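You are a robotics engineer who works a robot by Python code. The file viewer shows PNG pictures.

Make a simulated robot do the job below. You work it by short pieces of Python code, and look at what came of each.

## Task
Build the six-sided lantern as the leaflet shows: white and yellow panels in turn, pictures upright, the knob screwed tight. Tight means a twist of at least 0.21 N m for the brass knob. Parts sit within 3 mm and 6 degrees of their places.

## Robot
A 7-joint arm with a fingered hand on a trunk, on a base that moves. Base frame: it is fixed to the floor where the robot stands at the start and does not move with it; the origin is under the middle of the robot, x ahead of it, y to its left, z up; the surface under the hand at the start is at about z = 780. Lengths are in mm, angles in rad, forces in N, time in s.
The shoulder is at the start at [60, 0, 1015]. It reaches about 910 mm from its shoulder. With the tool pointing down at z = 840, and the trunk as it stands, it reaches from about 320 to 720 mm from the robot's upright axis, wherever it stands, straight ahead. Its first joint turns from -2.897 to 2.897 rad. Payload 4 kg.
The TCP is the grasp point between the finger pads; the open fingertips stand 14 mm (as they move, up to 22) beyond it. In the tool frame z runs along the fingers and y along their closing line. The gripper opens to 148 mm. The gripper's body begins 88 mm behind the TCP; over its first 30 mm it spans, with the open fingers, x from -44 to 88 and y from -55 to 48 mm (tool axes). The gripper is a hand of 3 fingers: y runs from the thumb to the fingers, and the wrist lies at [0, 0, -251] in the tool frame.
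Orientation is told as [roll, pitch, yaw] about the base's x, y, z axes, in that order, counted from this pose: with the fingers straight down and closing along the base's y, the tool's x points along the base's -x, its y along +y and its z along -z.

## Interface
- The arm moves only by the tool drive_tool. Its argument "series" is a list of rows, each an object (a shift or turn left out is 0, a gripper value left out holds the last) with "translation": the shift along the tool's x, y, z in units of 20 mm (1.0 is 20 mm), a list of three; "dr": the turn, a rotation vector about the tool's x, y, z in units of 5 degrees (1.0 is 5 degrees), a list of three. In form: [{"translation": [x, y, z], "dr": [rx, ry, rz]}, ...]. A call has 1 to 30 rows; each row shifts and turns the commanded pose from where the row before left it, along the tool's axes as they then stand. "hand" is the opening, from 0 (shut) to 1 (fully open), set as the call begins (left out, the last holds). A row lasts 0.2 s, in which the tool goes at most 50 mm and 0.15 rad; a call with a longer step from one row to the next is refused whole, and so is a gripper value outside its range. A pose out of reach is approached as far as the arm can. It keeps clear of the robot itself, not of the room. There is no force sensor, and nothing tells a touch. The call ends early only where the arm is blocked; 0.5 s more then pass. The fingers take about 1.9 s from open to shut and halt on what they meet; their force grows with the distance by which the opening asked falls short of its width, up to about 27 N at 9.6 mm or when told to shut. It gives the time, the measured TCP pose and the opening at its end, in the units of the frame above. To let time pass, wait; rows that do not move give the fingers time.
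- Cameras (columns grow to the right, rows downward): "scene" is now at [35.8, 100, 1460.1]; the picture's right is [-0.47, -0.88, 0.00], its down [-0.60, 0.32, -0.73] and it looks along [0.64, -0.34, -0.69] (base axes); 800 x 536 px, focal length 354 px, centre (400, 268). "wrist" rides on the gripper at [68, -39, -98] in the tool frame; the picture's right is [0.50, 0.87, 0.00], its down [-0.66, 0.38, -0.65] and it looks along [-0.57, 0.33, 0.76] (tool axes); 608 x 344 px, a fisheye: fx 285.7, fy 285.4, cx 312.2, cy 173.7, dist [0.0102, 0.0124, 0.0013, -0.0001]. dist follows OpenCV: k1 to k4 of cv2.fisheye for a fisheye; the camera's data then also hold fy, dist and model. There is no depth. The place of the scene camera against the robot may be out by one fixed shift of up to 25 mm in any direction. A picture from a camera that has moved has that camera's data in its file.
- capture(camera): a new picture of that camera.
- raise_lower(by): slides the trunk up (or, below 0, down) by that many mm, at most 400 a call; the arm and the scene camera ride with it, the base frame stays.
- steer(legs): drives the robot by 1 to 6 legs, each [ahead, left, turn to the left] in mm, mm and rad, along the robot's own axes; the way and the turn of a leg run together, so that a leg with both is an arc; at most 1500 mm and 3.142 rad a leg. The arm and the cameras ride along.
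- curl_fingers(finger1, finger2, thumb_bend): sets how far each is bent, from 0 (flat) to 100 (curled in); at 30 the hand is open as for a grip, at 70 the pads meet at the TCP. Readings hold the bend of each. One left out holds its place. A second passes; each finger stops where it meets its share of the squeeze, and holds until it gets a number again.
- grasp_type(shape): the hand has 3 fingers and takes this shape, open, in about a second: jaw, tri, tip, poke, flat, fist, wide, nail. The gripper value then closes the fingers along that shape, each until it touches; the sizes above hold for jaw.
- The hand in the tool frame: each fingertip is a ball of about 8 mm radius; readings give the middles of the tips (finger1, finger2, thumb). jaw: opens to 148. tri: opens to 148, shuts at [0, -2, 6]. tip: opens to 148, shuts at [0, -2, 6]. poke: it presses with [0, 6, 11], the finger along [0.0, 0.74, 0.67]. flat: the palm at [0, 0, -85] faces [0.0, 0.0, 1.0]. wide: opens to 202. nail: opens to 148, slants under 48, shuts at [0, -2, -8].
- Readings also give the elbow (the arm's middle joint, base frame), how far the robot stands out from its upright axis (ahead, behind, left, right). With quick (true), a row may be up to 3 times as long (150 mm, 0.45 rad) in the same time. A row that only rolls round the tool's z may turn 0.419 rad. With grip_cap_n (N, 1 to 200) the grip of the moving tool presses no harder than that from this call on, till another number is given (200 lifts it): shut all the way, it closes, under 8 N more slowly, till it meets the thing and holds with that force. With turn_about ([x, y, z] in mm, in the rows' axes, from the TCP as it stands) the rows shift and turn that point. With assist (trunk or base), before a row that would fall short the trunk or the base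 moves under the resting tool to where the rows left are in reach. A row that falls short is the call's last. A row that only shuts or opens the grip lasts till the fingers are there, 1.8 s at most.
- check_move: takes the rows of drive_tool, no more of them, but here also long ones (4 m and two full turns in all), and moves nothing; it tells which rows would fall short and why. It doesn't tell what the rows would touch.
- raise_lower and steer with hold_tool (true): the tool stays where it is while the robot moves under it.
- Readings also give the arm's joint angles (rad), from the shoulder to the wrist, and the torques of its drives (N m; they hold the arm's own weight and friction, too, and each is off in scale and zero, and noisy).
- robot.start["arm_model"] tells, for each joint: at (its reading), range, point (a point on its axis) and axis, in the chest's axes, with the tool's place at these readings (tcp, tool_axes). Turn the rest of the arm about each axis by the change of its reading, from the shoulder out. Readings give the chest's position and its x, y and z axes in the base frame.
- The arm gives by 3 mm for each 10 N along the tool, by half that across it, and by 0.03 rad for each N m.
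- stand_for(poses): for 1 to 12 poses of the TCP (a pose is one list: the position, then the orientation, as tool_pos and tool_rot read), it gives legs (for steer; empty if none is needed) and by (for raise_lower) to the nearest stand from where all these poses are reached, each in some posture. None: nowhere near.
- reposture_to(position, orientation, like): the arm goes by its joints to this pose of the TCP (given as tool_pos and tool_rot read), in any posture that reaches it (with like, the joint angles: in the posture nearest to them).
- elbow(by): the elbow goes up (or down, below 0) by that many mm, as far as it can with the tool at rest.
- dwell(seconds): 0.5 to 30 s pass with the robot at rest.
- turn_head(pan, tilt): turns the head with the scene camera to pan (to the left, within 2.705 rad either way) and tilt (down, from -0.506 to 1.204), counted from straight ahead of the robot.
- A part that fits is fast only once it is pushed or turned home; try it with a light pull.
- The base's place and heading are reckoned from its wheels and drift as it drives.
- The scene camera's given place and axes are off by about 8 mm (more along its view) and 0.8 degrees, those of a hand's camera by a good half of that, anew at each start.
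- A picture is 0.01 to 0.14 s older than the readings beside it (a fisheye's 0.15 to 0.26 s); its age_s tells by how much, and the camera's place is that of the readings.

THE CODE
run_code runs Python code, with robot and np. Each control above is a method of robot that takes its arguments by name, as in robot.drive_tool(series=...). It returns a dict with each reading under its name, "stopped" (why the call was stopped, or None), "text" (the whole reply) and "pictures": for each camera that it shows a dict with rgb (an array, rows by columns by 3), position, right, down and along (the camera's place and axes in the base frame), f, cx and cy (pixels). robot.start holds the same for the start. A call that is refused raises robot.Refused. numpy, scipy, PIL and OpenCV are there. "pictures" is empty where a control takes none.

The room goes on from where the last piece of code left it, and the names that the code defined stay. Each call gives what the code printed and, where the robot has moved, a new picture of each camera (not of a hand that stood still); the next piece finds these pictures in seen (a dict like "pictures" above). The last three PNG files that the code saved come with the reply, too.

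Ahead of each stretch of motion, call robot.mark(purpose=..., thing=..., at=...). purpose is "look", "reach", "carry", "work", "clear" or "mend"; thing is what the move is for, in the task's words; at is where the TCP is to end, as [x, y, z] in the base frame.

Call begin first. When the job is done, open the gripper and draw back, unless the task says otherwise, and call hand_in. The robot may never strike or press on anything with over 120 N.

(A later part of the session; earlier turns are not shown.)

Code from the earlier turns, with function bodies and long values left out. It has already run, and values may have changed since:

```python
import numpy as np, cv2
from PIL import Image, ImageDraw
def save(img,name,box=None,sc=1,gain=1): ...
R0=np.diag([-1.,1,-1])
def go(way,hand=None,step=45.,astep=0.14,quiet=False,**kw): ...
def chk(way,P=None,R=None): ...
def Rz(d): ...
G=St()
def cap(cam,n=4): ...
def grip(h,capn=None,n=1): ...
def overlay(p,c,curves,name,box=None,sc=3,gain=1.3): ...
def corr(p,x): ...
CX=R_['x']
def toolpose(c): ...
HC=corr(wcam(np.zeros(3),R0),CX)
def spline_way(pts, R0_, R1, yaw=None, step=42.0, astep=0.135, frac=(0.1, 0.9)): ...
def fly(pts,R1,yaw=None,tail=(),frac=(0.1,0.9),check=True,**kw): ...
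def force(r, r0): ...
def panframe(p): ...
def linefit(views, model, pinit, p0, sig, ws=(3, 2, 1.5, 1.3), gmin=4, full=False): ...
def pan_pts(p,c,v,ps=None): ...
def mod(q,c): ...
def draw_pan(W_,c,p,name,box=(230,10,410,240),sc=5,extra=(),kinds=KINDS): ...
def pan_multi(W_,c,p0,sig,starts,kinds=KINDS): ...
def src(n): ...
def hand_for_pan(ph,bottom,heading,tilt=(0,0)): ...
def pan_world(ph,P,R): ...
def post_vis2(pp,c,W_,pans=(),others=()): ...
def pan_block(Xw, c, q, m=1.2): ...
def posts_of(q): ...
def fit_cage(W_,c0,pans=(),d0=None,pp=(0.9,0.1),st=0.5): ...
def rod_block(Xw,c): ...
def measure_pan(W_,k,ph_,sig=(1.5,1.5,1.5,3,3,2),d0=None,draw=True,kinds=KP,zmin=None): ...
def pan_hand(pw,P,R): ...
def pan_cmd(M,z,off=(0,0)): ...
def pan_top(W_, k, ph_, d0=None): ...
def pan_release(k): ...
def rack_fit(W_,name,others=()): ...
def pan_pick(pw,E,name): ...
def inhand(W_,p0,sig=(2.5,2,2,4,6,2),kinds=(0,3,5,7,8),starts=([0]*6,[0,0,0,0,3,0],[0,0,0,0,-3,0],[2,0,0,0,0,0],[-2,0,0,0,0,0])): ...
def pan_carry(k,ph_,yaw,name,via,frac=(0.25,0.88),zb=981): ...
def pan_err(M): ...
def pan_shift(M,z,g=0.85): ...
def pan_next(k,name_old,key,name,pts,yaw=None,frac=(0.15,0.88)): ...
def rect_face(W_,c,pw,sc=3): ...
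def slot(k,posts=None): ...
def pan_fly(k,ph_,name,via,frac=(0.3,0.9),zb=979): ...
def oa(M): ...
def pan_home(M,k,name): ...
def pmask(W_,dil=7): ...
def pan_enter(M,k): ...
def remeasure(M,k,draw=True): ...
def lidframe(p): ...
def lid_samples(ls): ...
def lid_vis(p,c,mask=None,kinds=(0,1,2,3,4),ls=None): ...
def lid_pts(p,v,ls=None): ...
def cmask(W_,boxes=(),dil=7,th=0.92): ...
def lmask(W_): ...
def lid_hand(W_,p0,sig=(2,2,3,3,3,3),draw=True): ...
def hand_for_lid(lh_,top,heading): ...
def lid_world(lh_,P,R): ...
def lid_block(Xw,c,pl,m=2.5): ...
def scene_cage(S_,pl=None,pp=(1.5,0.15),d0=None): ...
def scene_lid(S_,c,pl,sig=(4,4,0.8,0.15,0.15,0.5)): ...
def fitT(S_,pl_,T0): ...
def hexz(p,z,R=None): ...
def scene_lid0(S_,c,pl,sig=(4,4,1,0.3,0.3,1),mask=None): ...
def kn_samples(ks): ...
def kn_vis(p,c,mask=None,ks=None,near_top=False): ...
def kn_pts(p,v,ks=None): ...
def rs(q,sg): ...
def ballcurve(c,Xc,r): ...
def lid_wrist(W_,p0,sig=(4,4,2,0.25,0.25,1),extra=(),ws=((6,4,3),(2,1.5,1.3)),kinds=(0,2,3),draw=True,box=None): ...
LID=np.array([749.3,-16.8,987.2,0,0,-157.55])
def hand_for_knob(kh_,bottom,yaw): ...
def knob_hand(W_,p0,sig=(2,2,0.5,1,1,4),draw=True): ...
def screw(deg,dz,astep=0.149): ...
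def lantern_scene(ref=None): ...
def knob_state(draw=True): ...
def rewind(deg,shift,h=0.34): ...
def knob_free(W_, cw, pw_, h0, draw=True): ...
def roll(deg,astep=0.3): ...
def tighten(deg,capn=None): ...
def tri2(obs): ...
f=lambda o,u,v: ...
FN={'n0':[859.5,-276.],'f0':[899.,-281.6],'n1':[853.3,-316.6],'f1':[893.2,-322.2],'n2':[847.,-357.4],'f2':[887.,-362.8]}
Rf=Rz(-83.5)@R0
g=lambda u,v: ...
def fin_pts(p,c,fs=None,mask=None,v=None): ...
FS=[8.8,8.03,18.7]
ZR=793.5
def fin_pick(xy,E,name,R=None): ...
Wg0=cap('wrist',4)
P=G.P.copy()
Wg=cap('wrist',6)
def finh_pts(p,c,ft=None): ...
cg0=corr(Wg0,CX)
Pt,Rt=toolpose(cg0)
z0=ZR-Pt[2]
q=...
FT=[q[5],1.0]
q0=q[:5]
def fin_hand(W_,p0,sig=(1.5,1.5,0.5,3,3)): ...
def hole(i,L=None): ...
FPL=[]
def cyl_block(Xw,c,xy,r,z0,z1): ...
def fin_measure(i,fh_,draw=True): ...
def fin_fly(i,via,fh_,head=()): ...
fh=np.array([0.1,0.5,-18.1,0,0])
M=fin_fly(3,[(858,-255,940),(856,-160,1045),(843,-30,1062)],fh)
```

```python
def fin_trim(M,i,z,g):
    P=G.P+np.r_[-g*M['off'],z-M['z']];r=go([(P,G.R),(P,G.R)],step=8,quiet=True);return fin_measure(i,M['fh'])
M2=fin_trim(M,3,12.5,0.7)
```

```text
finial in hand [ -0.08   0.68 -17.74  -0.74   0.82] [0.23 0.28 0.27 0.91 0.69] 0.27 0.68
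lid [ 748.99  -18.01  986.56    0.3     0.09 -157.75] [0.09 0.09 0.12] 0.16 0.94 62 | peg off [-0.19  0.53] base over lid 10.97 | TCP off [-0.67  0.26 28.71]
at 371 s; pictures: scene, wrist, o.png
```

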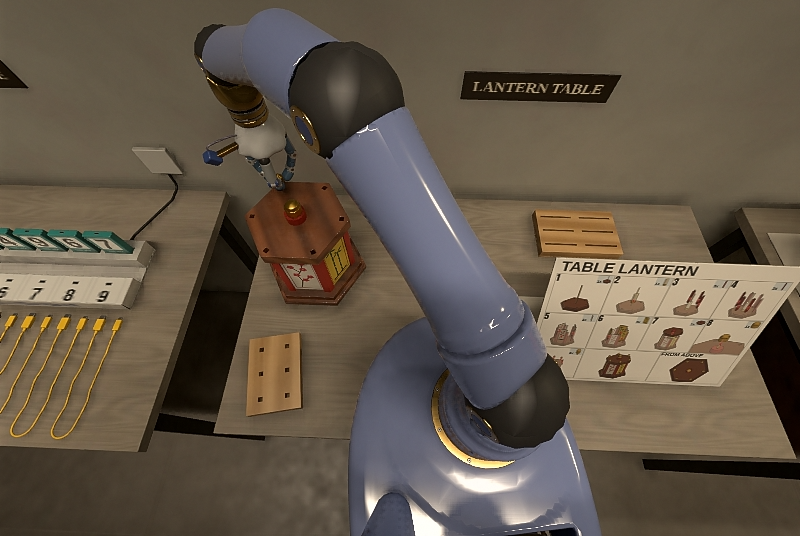

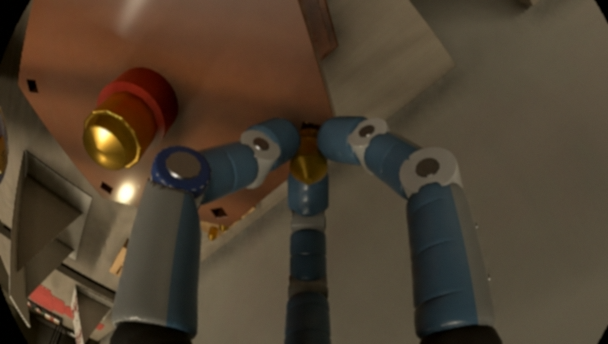

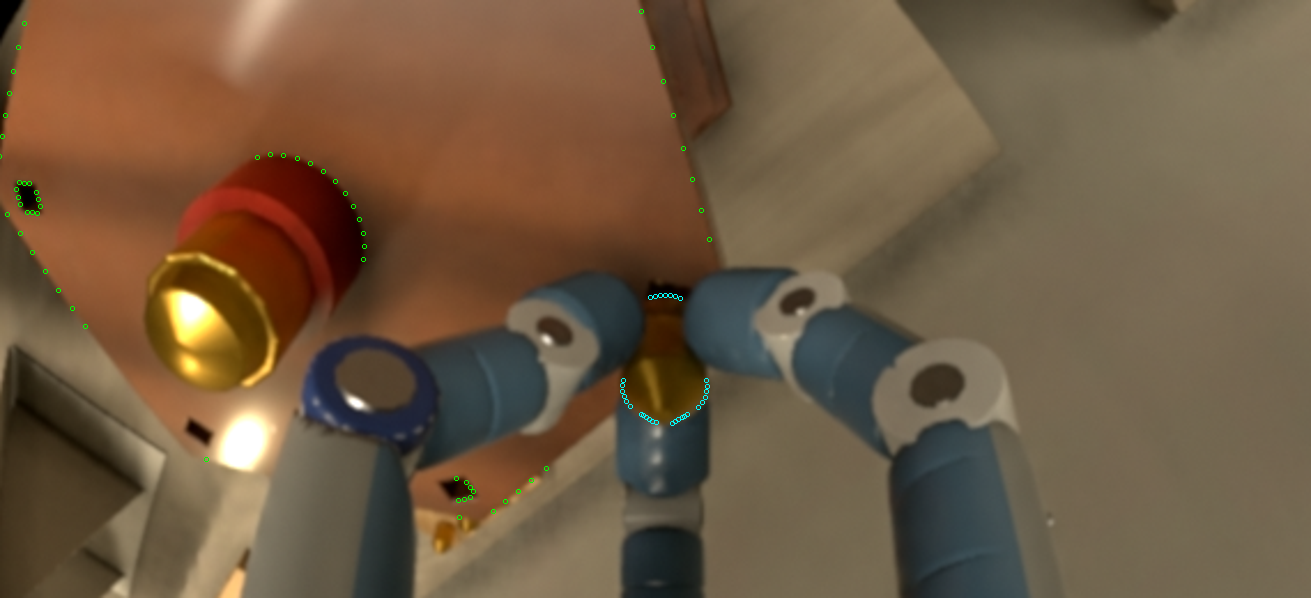

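```python
def fin_insert(M,i,name):
    robot.mark(purpose='work',thing=name,at=[float(G.P[0]),float(G.P[1]),float(G.P[2]-M['z'])]);r0=G.r
    P=G.P+np.r_[-0.5*M['off'],0];r=go([(P+[0,0,4.5-M['z']],G.R)],step=3.5,quiet=True);f=force(r,r0);print('half',r['tool_pos'],f.round(1))
    if f[2]<5:
        r=go([(P+[0,0,-1.5-M['z']],G.R),(P+[0,0,-1.5-M['z']],G.R)],step=3.5,quiet=True);f=force(r,r0);print('home',r['tool_pos'],f.round(1))
    M_=fin_measure(i,M['fh']);M_['f']=f;return M_
M3=fin_insert(M2,3,'finial 1')
```

```text
half [830.9, 17.4, 1011.1] [ 1.4  3.1 -1.4]
home [832.8, 16.4, 1005.5] [1.3 3.5 4. ]
finial in hand [ -0.27   0.56 -17.61  -2.     0.41] [0.22 0.27 0.27 0.92 0.67] 0.15 0.74
lid [ 749.72  -17.57  987.09    0.32    0.02 -157.76] [0.08 0.09 0.11] 0.19 0.92 60 | peg off [-0.98  0.19] base over lid 0.71 | TCP off [-1.22 -0.24 18.32]
at 372 s; pictures: scene, wrist, o.png
```

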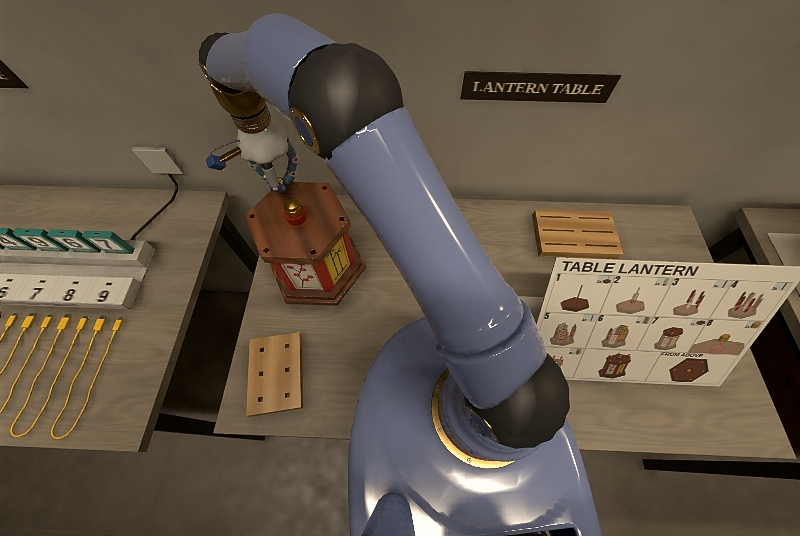

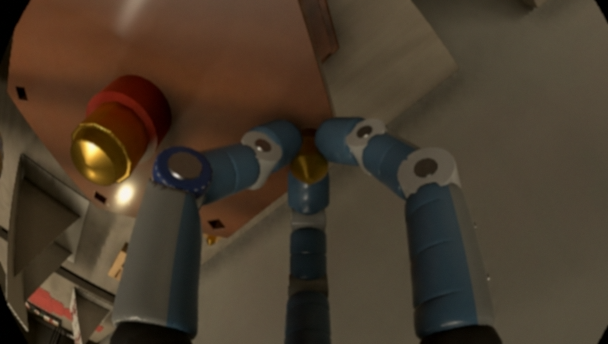

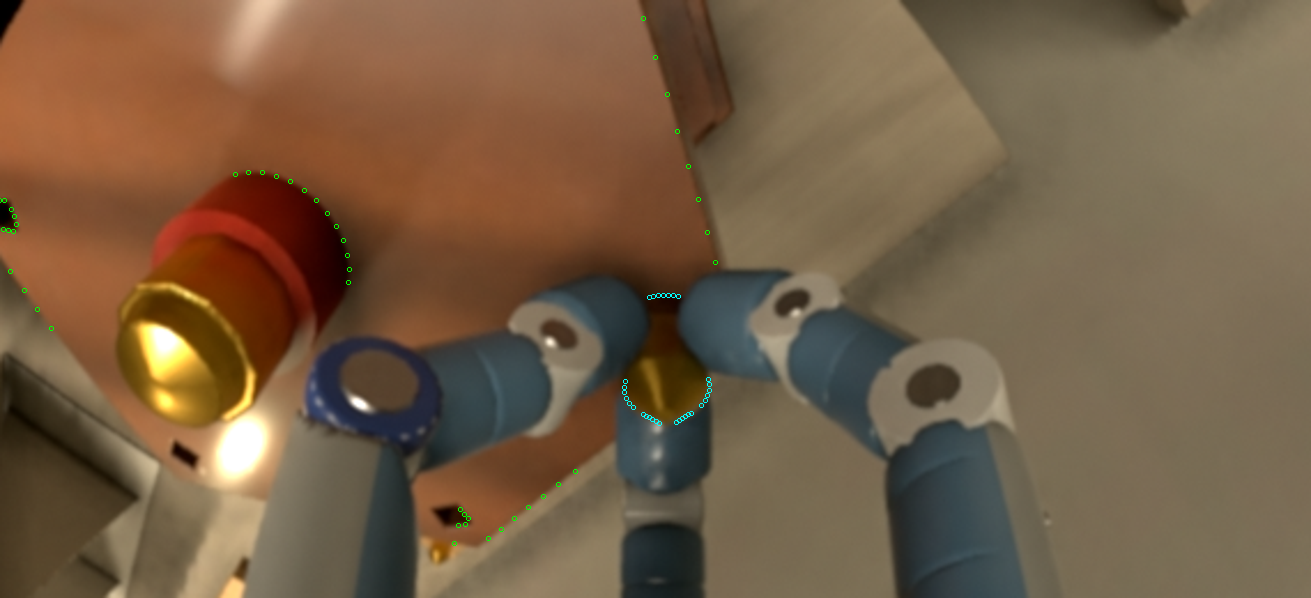

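```python
rA=G.log[-3];P=G.P.copy()
r=go([(P+[0,0,-2.2],G.R),(P+[0,0,-2.2],G.R)],quiet=True);print('press',r['tool_pos'],force(r,rA).round(1),r['fingertips'])
Mp=fin_measure(3,M3['fh'],draw=False)
r=go([(P+[0,0,2],G.R),(P+[0,0,4.5],G.R),(P+[0,0,4.5],G.R)],quiet=True);print('pull',r['tool_pos'],force(r,rA).round(1),r['fingertips'])
Mq=fin_measure(3,M3['fh'],draw=False)
Image.fromarray(np.hstack([np.array(overlay(w['W'],HC,[],None,(270,105,350,195),6,1.8)) for w in (M3,Mp,Mq)])).save('o.png')
```

```text
press [832.8, 16.4, 1005.0] [1.5 3.4 7.7] [[11.5, 5.5, 5.1], [-10.2, 6.2, 4.6], [0.0, -12.4, 4.9]]
finial in hand [ -0.2    0.68 -17.41  -2.04   0.65] [0.22 0.27 0.27 0.97 0.66] 0.19 0.77
lid [ 749.74  -17.56  986.95    0.34    0.   -157.79] [0.08 0.09 0.11] 0.17 0.93 60 | peg off [-0.85  0.2 ] base over lid 0.53 | TCP off [-1.25 -0.21 17.94]
pull [831.5, 16.8, 1007.6] [ 1.   2.4 -1.8] [[11.5, 5.5, 5.1], [-10.2, 6.2, 4.6], [0.0, -12.4, 4.9]]
finial in hand [ -0.65   0.72 -17.54  -0.56   1.55] [0.21 0.27 0.27 0.89 0.65] 0.17 0.84
lid [ 748.88  -17.33  987.89    0.36    0.1  -157.81] [0.08 0.09 0.11] 0.19 0.97 61 | peg off [-0.67  0.66] base over lid 1.91 | TCP off [-1.12 -0.29 19.44]
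at 374 s; pictures: scene, wrist, o.png
```

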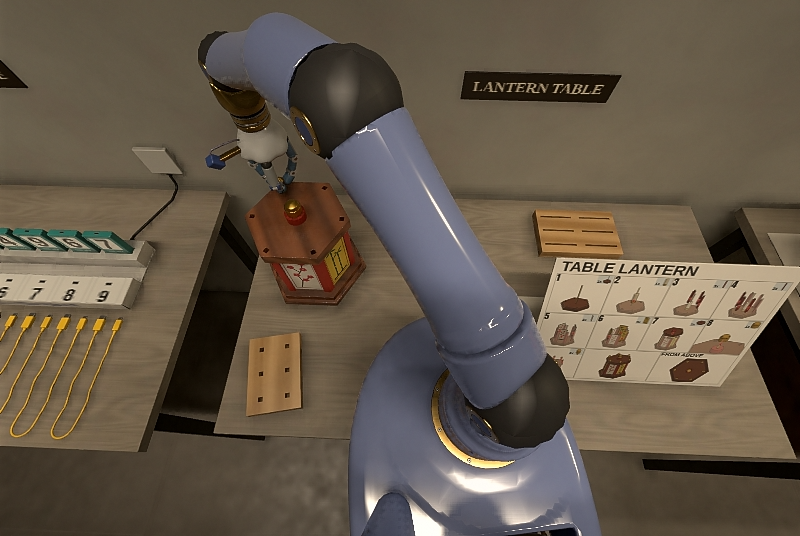

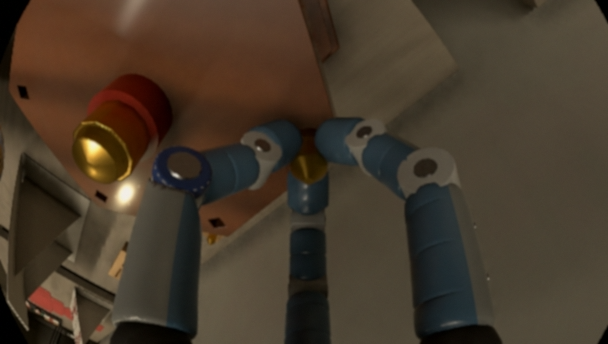

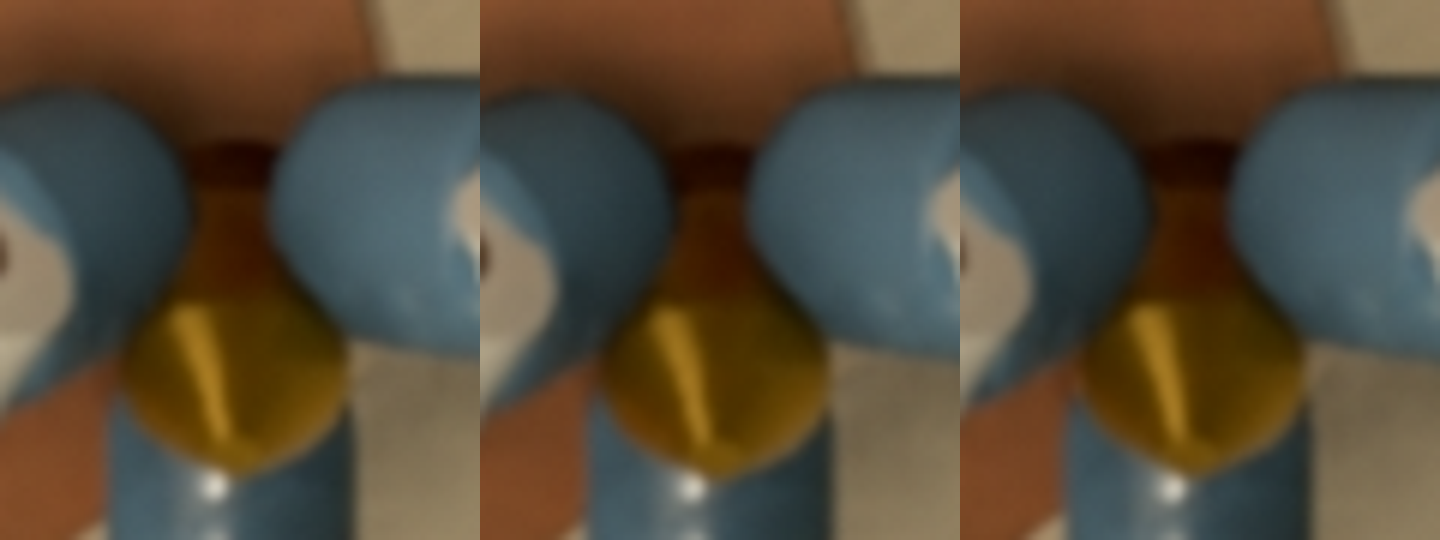

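```python
def fin_next(i,name_old,key,name,via,down=0.0):
    FPL.append(i);P=G.P.copy()
    robot.mark(purpose='clear',thing=name_old,at=[float(P[0]),float(P[1]),float(P[2]+35)])
    if down: r=go([(P+[0,0,down],G.R)],quiet=True);P=G.P.copy()
    r=go([(P+[0,0,0.7],G.R),(P+[0,0,1.5],G.R),(P+[0,0,9],G.R),(P+[0,0,32],G.R)],hand=0.2,quiet=True)
    W_=cap('wrist',4)
    if key is None: return W_
    T=np.array([*FN[key],ZR+18.9])+[0,0.2,-0.6]
    robot.mark(purpose='reach',thing=name,at=[float(a) for a in T])
    r=fly(list(via)+[T+[0,0,50]],Rf,tail=[(T+[0,0,28],Rf),(T+[0,0,12],Rf),(T,Rf,6)],quiet=True);print(r['time_s'],r['tool_pos'],T.round(1),r['stopped'])
    Wn=cap('wrist',4);Wn['open']=True;c=corr(Wn,CX);m=cmask(Wn,th=0.97,dil=3);p0=np.array([*FN[key],ZR,0,0])
    Pt,Rt=toolpose(c);print('TCP from the finial',(Pt-p0[:3]).round(1))
    Image.fromarray(np.hstack([np.array(overlay(w,HC,[],None,(220,70,400,220),3.5,1.6)) for w in (W_,Wn)])).save('h.png')
    return Wn
for k_ in FN:
    if k_!='n0': FN[k_]=[FN[k_][0]-0.4,FN[k_][1]+0.6]
Wn=fin_next(3,'finial 1','f0','finial 2',[(842,-10,1058),(880,-150,1040),(897,-262,935)],down=-2.8)
```

```text
379.6 [897.0, -278.8, 812.8] [ 898.6 -280.8  811.8] None
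TCP from the finial [-2.1  0.9 20.1]
at 380 s; pictures: scene, wrist, h.png
```

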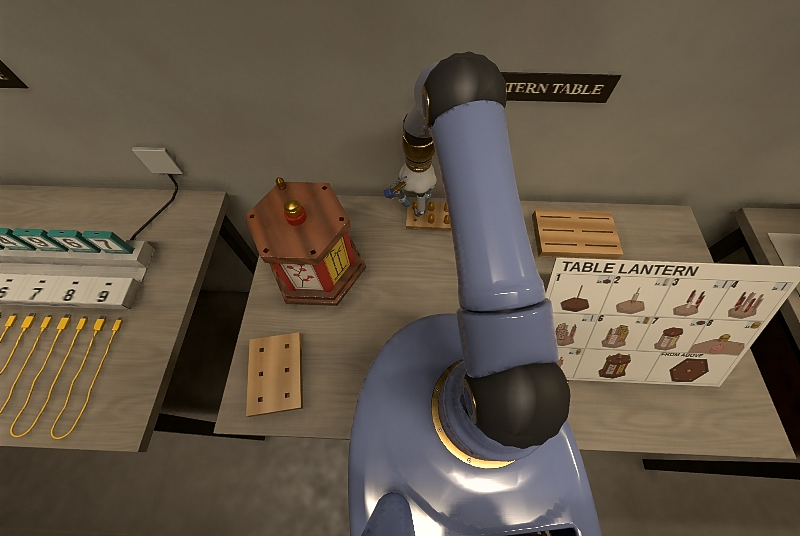

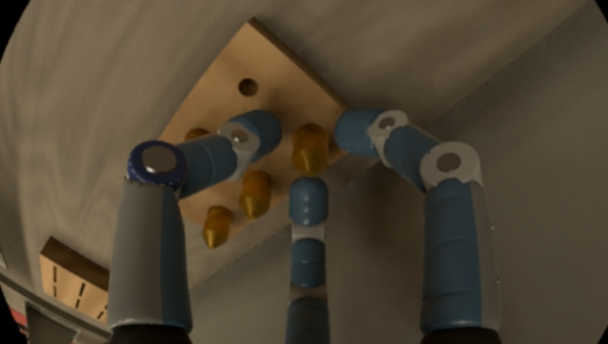

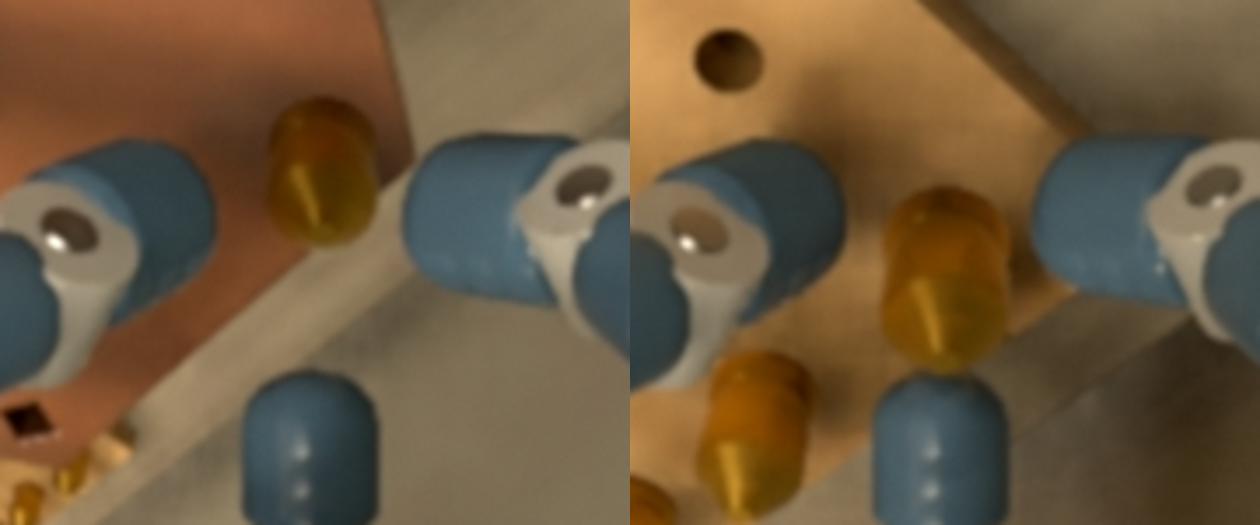

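```python
def fin_take(i,name,via):
    r=grip(0.0,10);Wg0=cap('wrist',4);Pt,Rt=toolpose(corr(Wg0,CX));z0=ZR-Pt[2]+0.5
    t=np.array(r['fingertips'])
    if not 9<r['gripper_width']<16: print('odd grip');return
    q=fin_hand(Wg0,np.array([0.1,0.5,z0,0,0]),(1.5,1.5,0.5,2,2));h=hole(i)
    robot.mark(purpose='carry',thing=name,at=[float(h[0]),float(h[1]),1005.5])
    P=G.P.copy();head=[(P+[0,0,a],Rf) for a in (3,10,24,50)]
    q[3:]=0;return fin_fly(i,via,q,head)
M=fin_take(4,'finial 2',[(893,-255,945),(850,-140,1060),(790,20,1078)])
```

```text
t 381.0 pos [897.0, -278.8, 813.2] rot [ -0.2   0.1 -83.5] w 11.8 stop None
  q [-0.08, 1.033, -0.031, 1.445, 0.045, 0.667, -0.075] tau [-0.22, -18.0, -0.35, -4.66, 0.06, 0.02, -0.01] elbow [671.8, -291.4, 1296.7]
  tips [[12.5, 7.4, 6.3], [-11.9, 7.5, 6.4], [-0.5, -12.9, 5.6]] bend [67.0, 67.0, 67.0] base [300.4, -319.3, 0.01] chest [304.3, -318.5, 1155.6]
finial in hand [ -0.39   1.16 -19.5    0.2    0.1 ] [0.25 0.29 0.39 0.89 0.73] 0.16 0.94
385.0 [760.2, 73.9, 1024.4] [ 760.    71.9 1022.2] 11.0 None
finial in hand [ -0.88   0.81 -19.24  -2.16   1.12] [0.22 0.28 0.27 0.94 0.7 ] 0.18 0.77
lid [ 748.68  -17.53  987.48   -0.17    0.04 -157.46] [0.08 0.16 0.17] 0.14 0.89 70 | peg off [-0.53  2.53] base over lid 18.08 | TCP off [-0.85  1.48 37.33]
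at 385 s; pictures: scene, wrist, o.png
```

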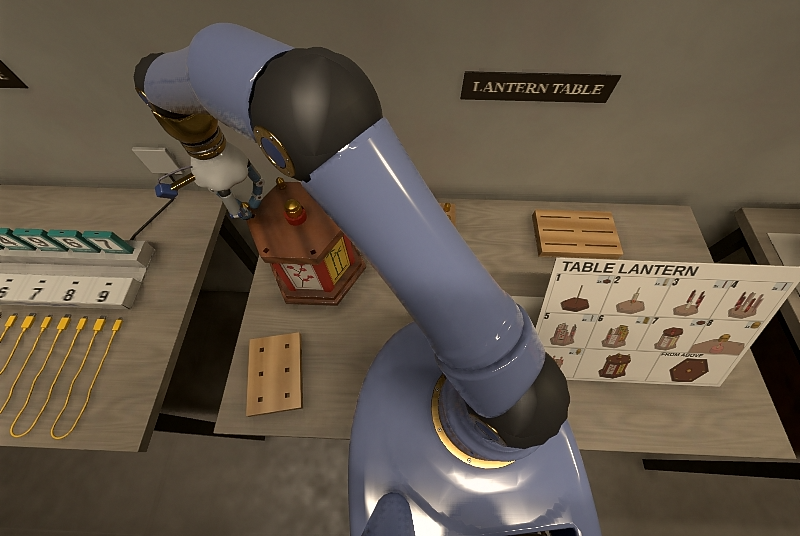

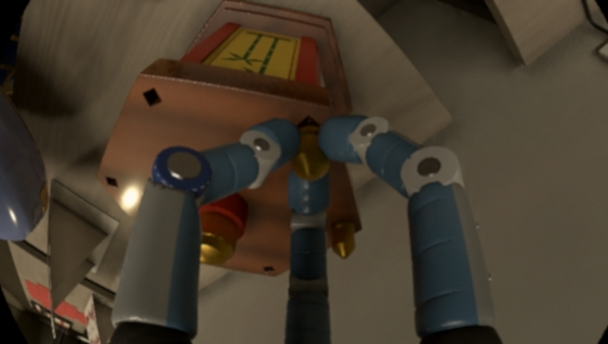

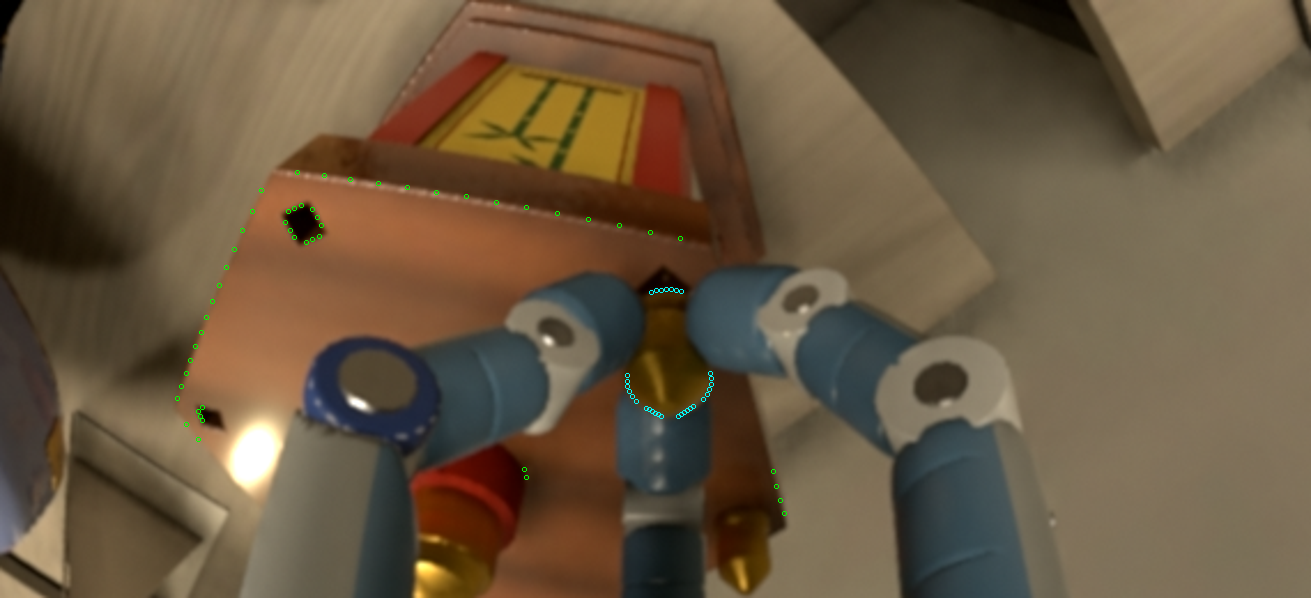

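```python
def fin_set(M,i,name):
    M2=fin_trim(M,i,13,0.75)
    if M2['n']<0.7: print('poor fit');return M2,False
    if np.linalg.norm(M2['off'])>1.1:
        M2=fin_trim(M2,i,min(M2['z'],12),0.7)
        if np.linalg.norm(M2['off'])>1.1: print('not centred');return M2,False
    M3=fin_insert(M2,i,name);return M3,M3['z']<1.6
M3,ok=fin_set(M,4,'finial 2');print(ok)
```

```text
finial in hand [ -0.97   0.97 -19.    -2.33   2.38] [0.22 0.28 0.27 0.97 0.76] 0.19 0.77
lid [ 749.8   -18.88  986.43   -0.14   -0.01 -157.49] [0.07 0.15 0.17] 0.15 0.85 74 | peg off [-0.6   1.26] base over lid 13.96 | TCP off [-1.04 -0.05 32.97]
finial in hand [ -1.3    0.99 -18.85  -0.97   2.66] [0.21 0.27 0.27 0.93 0.69] 0.12 0.81
lid [ 748.14  -17.55  986.08   -0.06    0.02 -157.49] [0.07 0.13 0.15] 0.22 0.88 77 | peg off [ 0.32 -0.13] base over lid 11.64 | TCP off [-0.26 -1.88 30.48]
half [760.2, 71.5, 1009.8] [-0.1  1.6  0.5]
home [759.9, 69.9, 1007.4] [0.1 2.4 7.3]
finial in hand [ -0.87   1.22 -18.67  -0.87   1.22] [0.21 0.26 0.27 0.87 0.65] 0.16 0.87
lid [ 748.55  -18.05  987.95   -0.06   -0.06 -157.48] [0.07 0.13 0.14] 0.22 0.79 87 | peg off [0.49 0.05] base over lid 1.30 | TCP off [-0.45 -1.17 19.97]
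True
at 388 s; pictures: scene, wrist, o.png
```

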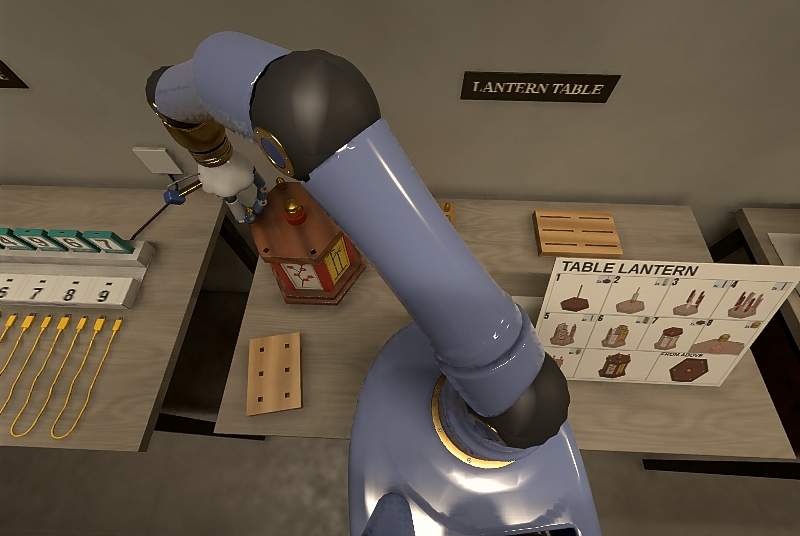

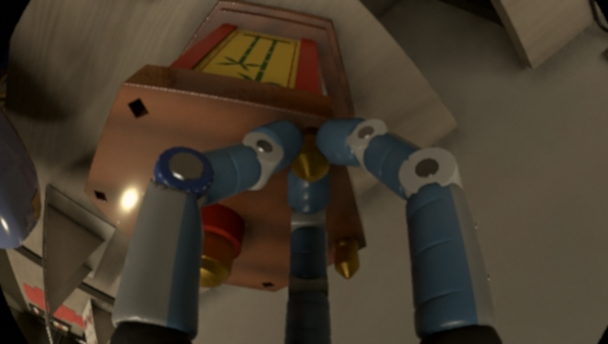

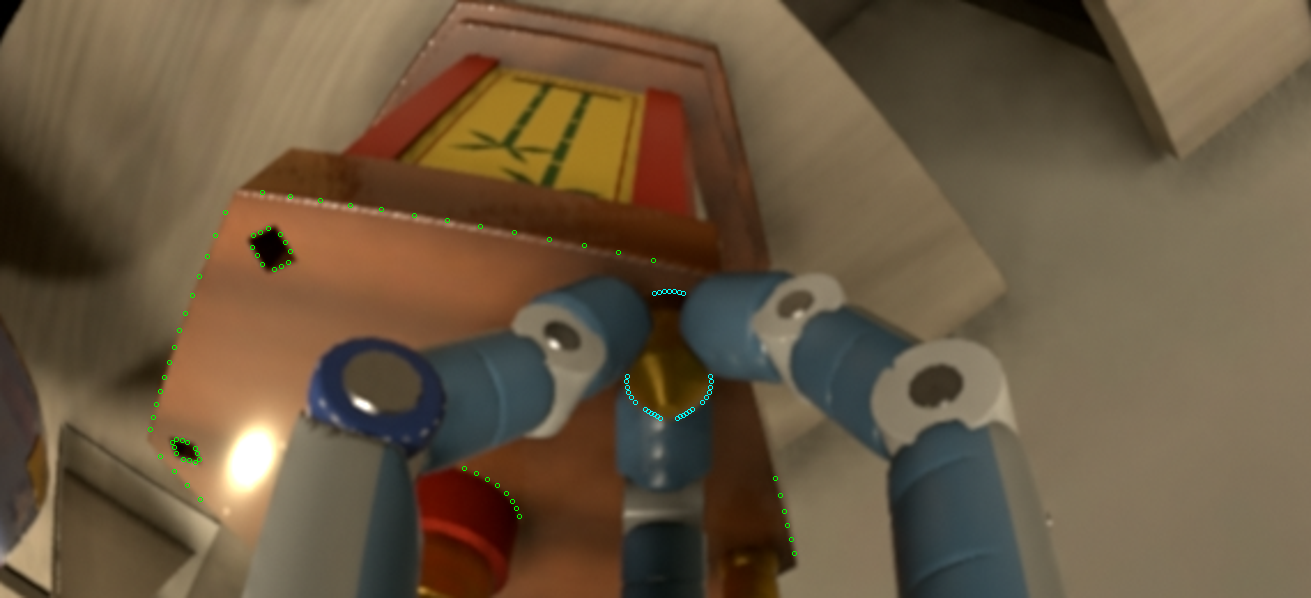

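```python
def fin_next(i,name_old,key,name,via):
    FPL.append(i);P=G.P.copy();up=float(np.clip(G.r['tool_pos'][2]-P[2]-1,0.5,3))
    robot.mark(purpose='clear',thing=name_old,at=[float(P[0]),float(P[1]),float(P[2]+35)])
    r=go([(P+[0,0,up],G.R),(P+[0,0,up+1],G.R),(P+[0,0,up+9],G.R),(P+[0,0,36],G.R)],hand=0.2,quiet=True)
    W_=cap('wrist',4);save(W_['rgb'],'h.png',(220,60,400,200),4,1.6)
    if key is None: return W_
    T=np.array([*FN[key],ZR+18.9])+[0.8,-0.5,-0.6]
    robot.mark(purpose='reach',thing=name,at=[float(a) for a in T])
    r=fly(list(via)+[T+[0,0,50]],Rf,tail=[(T+[0,0,28],Rf),(T+[0,0,12],Rf),(T,Rf,6)],quiet=True);print(r['time_s'],r['tool_pos'],T.round(1),r['stopped'])
    Wn=cap('wrist',4);Pt,Rt=toolpose(corr(Wn,CX));d=Pt-[*FN[key],ZR];print('TCP from the finial',d.round(1))
    Image.fromarray(np.hstack([np.array(overlay(w,HC,[],None,(220,70,400,220),3.5,1.6)) for w in (W_,Wn)])).save('h.png')
    return np.hypot(*d[:2])<3.5 and 17<d[2]<21.5
ok=fin_next(4,'finial 2','n1','finial 3',[(768,55,1068),(825,-130,1062),(850,-295,935)])
if ok: M=fin_take(5,'finial 3',[(843,-290,945),(770,-150,1062),(690,0,1076)])
```

```text
392.7 [851.3, -315.0, 811.7] [ 853.7 -316.5  811.8] None
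TCP from the finial [-2.2 -0.2 19.1]
t 394.3 pos [851.3, -314.6, 811.2] rot [ -0.2   0.1 -83.5] w 15.6 stop None
  q [-0.012, 0.942, -0.026, 1.669, 0.042, 0.534, -0.141] tau [-0.21, -16.91, -0.31, -4.01, 0.1, 0.02, -0.01] elbow [656.8, -310.5, 1323.5]
  tips [[12.0, 7.1, 5.2], [-11.8, 6.2, 4.7], [0.2, -14.8, 4.7]] bend [67.0, 67.0, 66.0] base [300.4, -319.3, 0.01] chest [303.8, -317.9, 1156.1]
finial in hand [ -0.78   0.28 -17.68   0.26  -0.25] [0.25 0.29 0.39 0.91 0.71] 0.14 0.87
398.5 [675.5, 39.4, 1024.3] [ 677.8   37.2 1020.4] 15.7 None
finial in hand [ -1.31  -0.15 -17.45  -0.89   1.26] [0.22 0.28 0.27 0.92 0.69] 0.23 0.74
lid [ 748.5   -16.9   988.13    0.28   -0.14 -157.57] [0.15 0.26 0.31] 0.27 0.89 54 | peg off [-2.88  2.05] base over lid 18.99 | TCP off [-2.36  0.63 36.43]
at 399 s; pictures: scene, wrist, h.png, o.png
```

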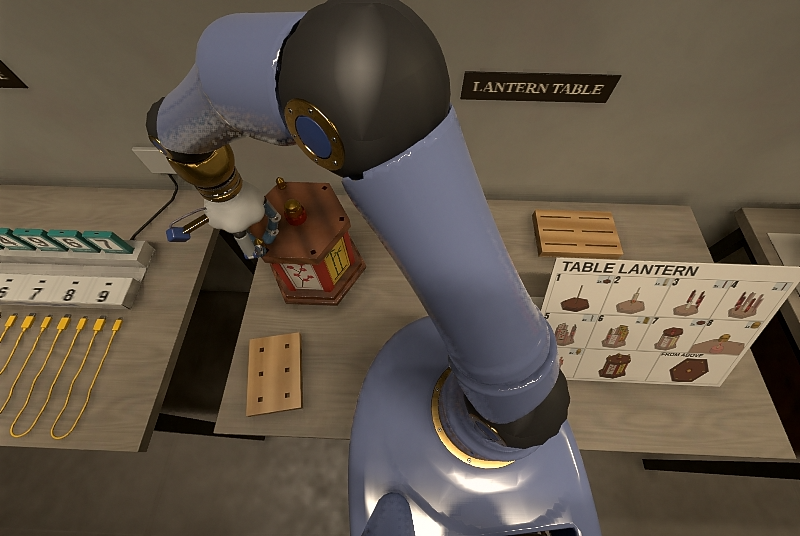

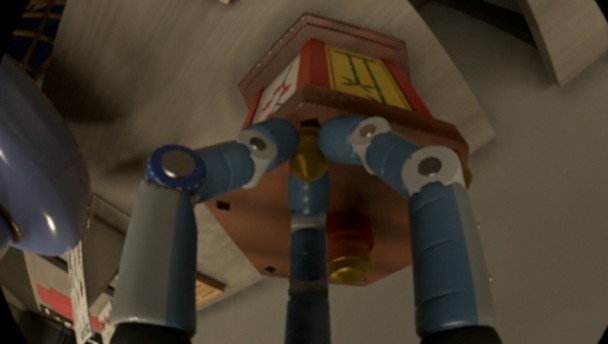

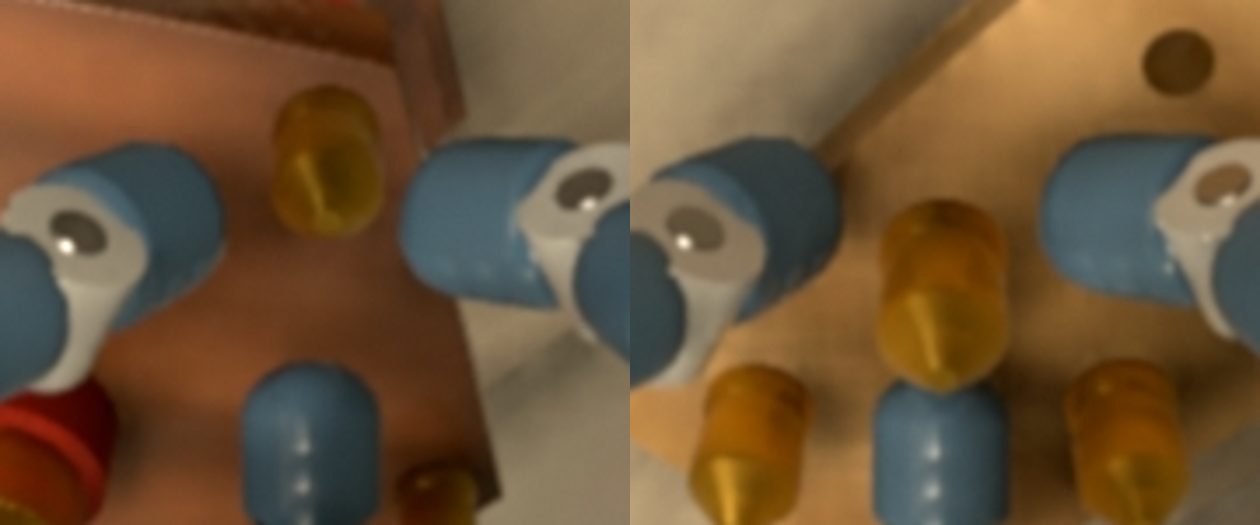

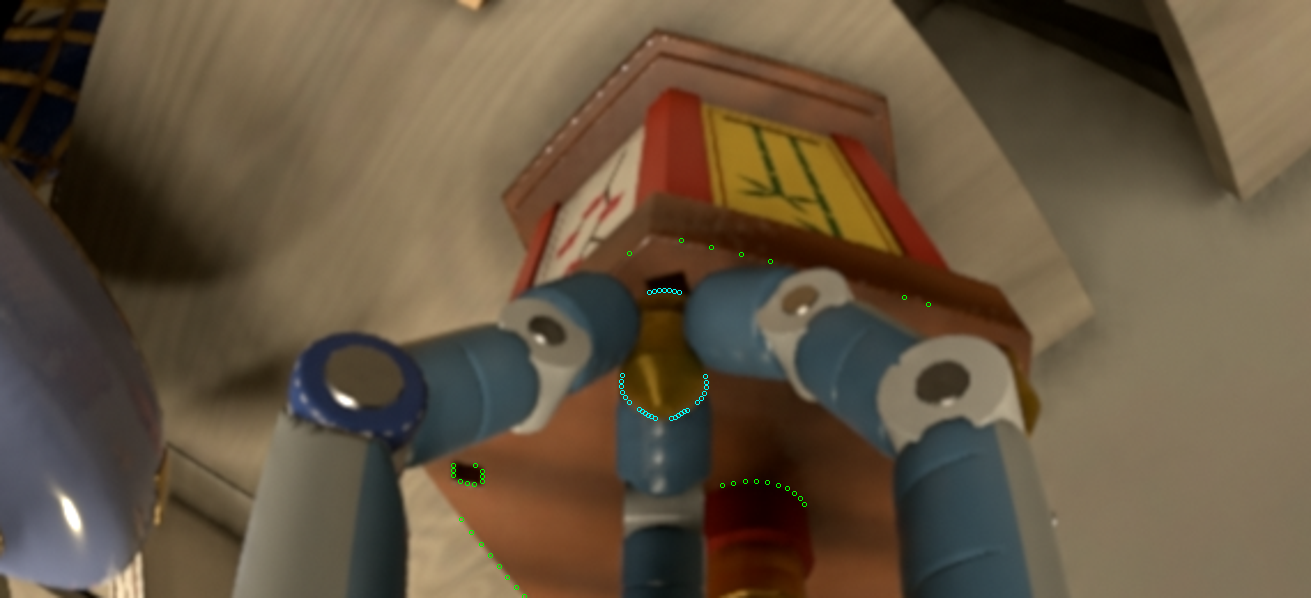

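```python
M3,ok=fin_set(M,5,'finial 3');print(ok,G.r['gripper_width'],G.r['fingertips'])
```

```text
finial in hand [ -1.42  -0.05 -17.25  -0.07   1.13] [0.21 0.28 0.27 0.89 0.68] 0.22 0.74
lid [ 750.89  -17.89  986.5     0.26   -0.07 -157.74] [0.18 0.27 0.3 ] 0.21 0.82 51 | peg off [-1.59  1.15] base over lid 13.65 | TCP off [-1.26 -0.41 30.89]
finial in hand [ -1.39  -0.19 -17.06  -0.44   0.5 ] [0.22 0.28 0.27 0.92 0.7 ] 0.19 0.81
lid [ 749.74  -18.18  987.19    0.2    -0.19 -157.58] [0.15 0.27 0.3 ] 0.22 0.87 46 | peg off [0.05 0.62] base over lid 10.94 | TCP off [ 0.53 -0.81 28.  ]
half [680.5, 35.3, 1008.7] [-0.8  0.8 -0. ]
home [678.6, 37.8, 1005.9] [-2.2  2.4  7. ]
finial in hand [ -1.14  -0.33 -16.8   -0.61  -0.  ] [0.21 0.27 0.27 0.93 0.64] 0.16 0.77
lid [ 749.01  -17.66  987.59    0.16   -0.12 -157.35] [0.23 0.37 0.34] 0.2 0.9 40 | peg off [0.28 0.87] base over lid 1.38 | TCP off [ 0.9  -0.28 18.17]
True 15.5 [[11.4, 4.8, 4.2], [-10.5, 6.2, 3.7], [0.2, -12.7, 5.3]]
at 401 s; pictures: scene, wrist, o.png
```

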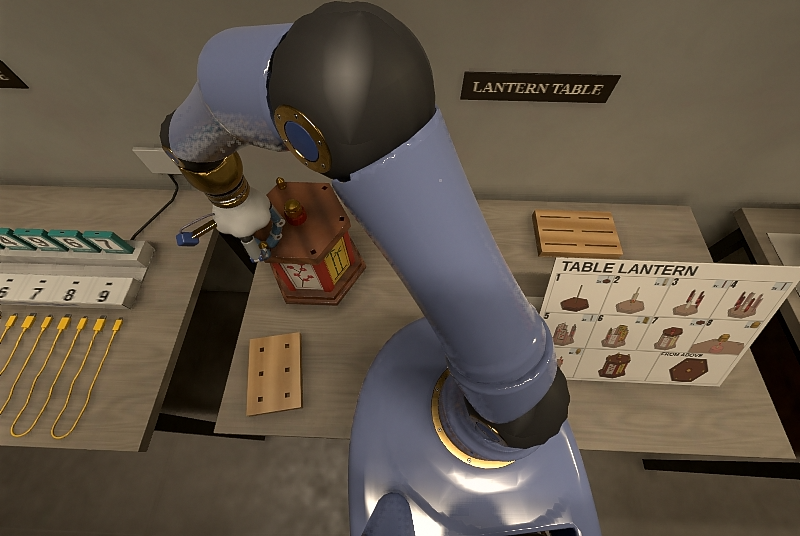

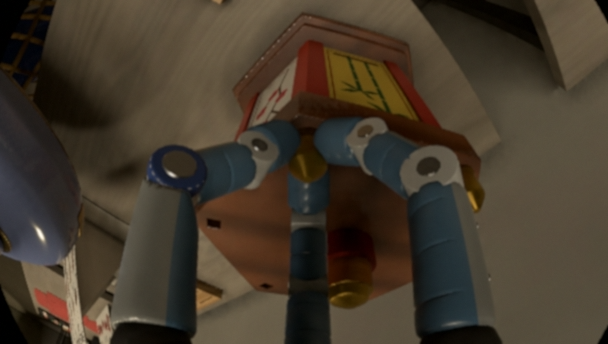

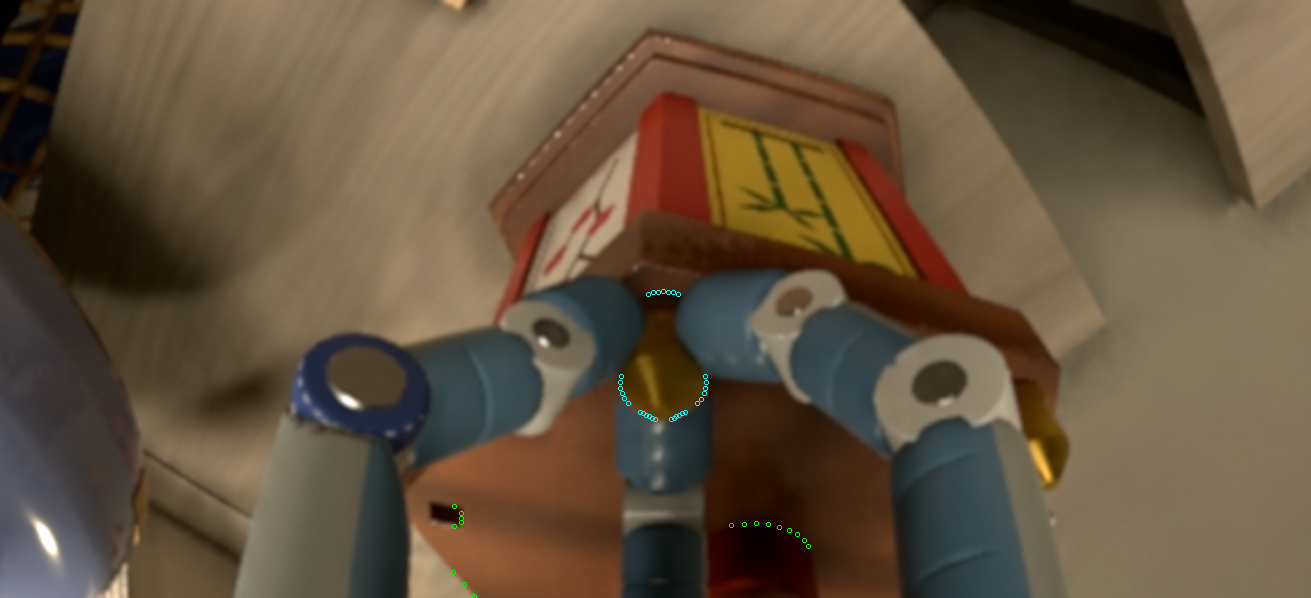

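```python
ZR=794.0
ok=fin_next(5,'finial 3','f1','finial 4',[(688,20,1068),(790,-150,1062),(882,-300,935)])
if ok: M=fin_take(2,'finial 4',[(889,-300,945),(850,-170,1052)])
```

```text
406.1 [890.6, -322.2, 813.8] [ 893.6 -322.1  812.3] None
TCP from the finial [-2.4 -0.7 20.3]
t 407.5 pos [890.6, -322.3, 813.7] rot [ -0.2   0.1 -83.5] w 11.9 stop None
  q [-0.002, 1.019, -0.03, 1.482, 0.042, 0.646, -0.15] tau [-0.27, -17.77, -0.33, -4.54, 0.06, 0.05, -0.02] elbow [668.4, -313.6, 1303.7]
  tips [[12.5, 6.0, 6.2], [-12.2, 6.9, 6.3], [-0.3, -13.8, 6.1]] bend [67.0, 67.0, 66.0] base [300.4, -319.3, 0.01] chest [304.1, -318.4, 1155.9]
finial in hand [ -0.45   0.2  -19.08   0.72  -0.23] [0.25 0.29 0.38 0.91 0.7 ] 0.14 0.94
411.0 [820.2, -72.1, 1023.7] [ 820.5  -72.1 1021.8] 12.2 None
finial in hand [ -0.74   0.06 -18.86  -1.05   1.07] [0.22 0.29 0.27 0.94 0.67] 0.31 0.71
lid [ 749.57  -17.65  987.84    0.11    0.02 -157.64] [0.2  0.37 0.32] 0.1 0.91 35 | peg off [-1.42  1.5 ] base over lid 17.75 | TCP off [-1.15  0.62 36.62]
at 411 s; pictures: scene, wrist, h.png, o.png
```

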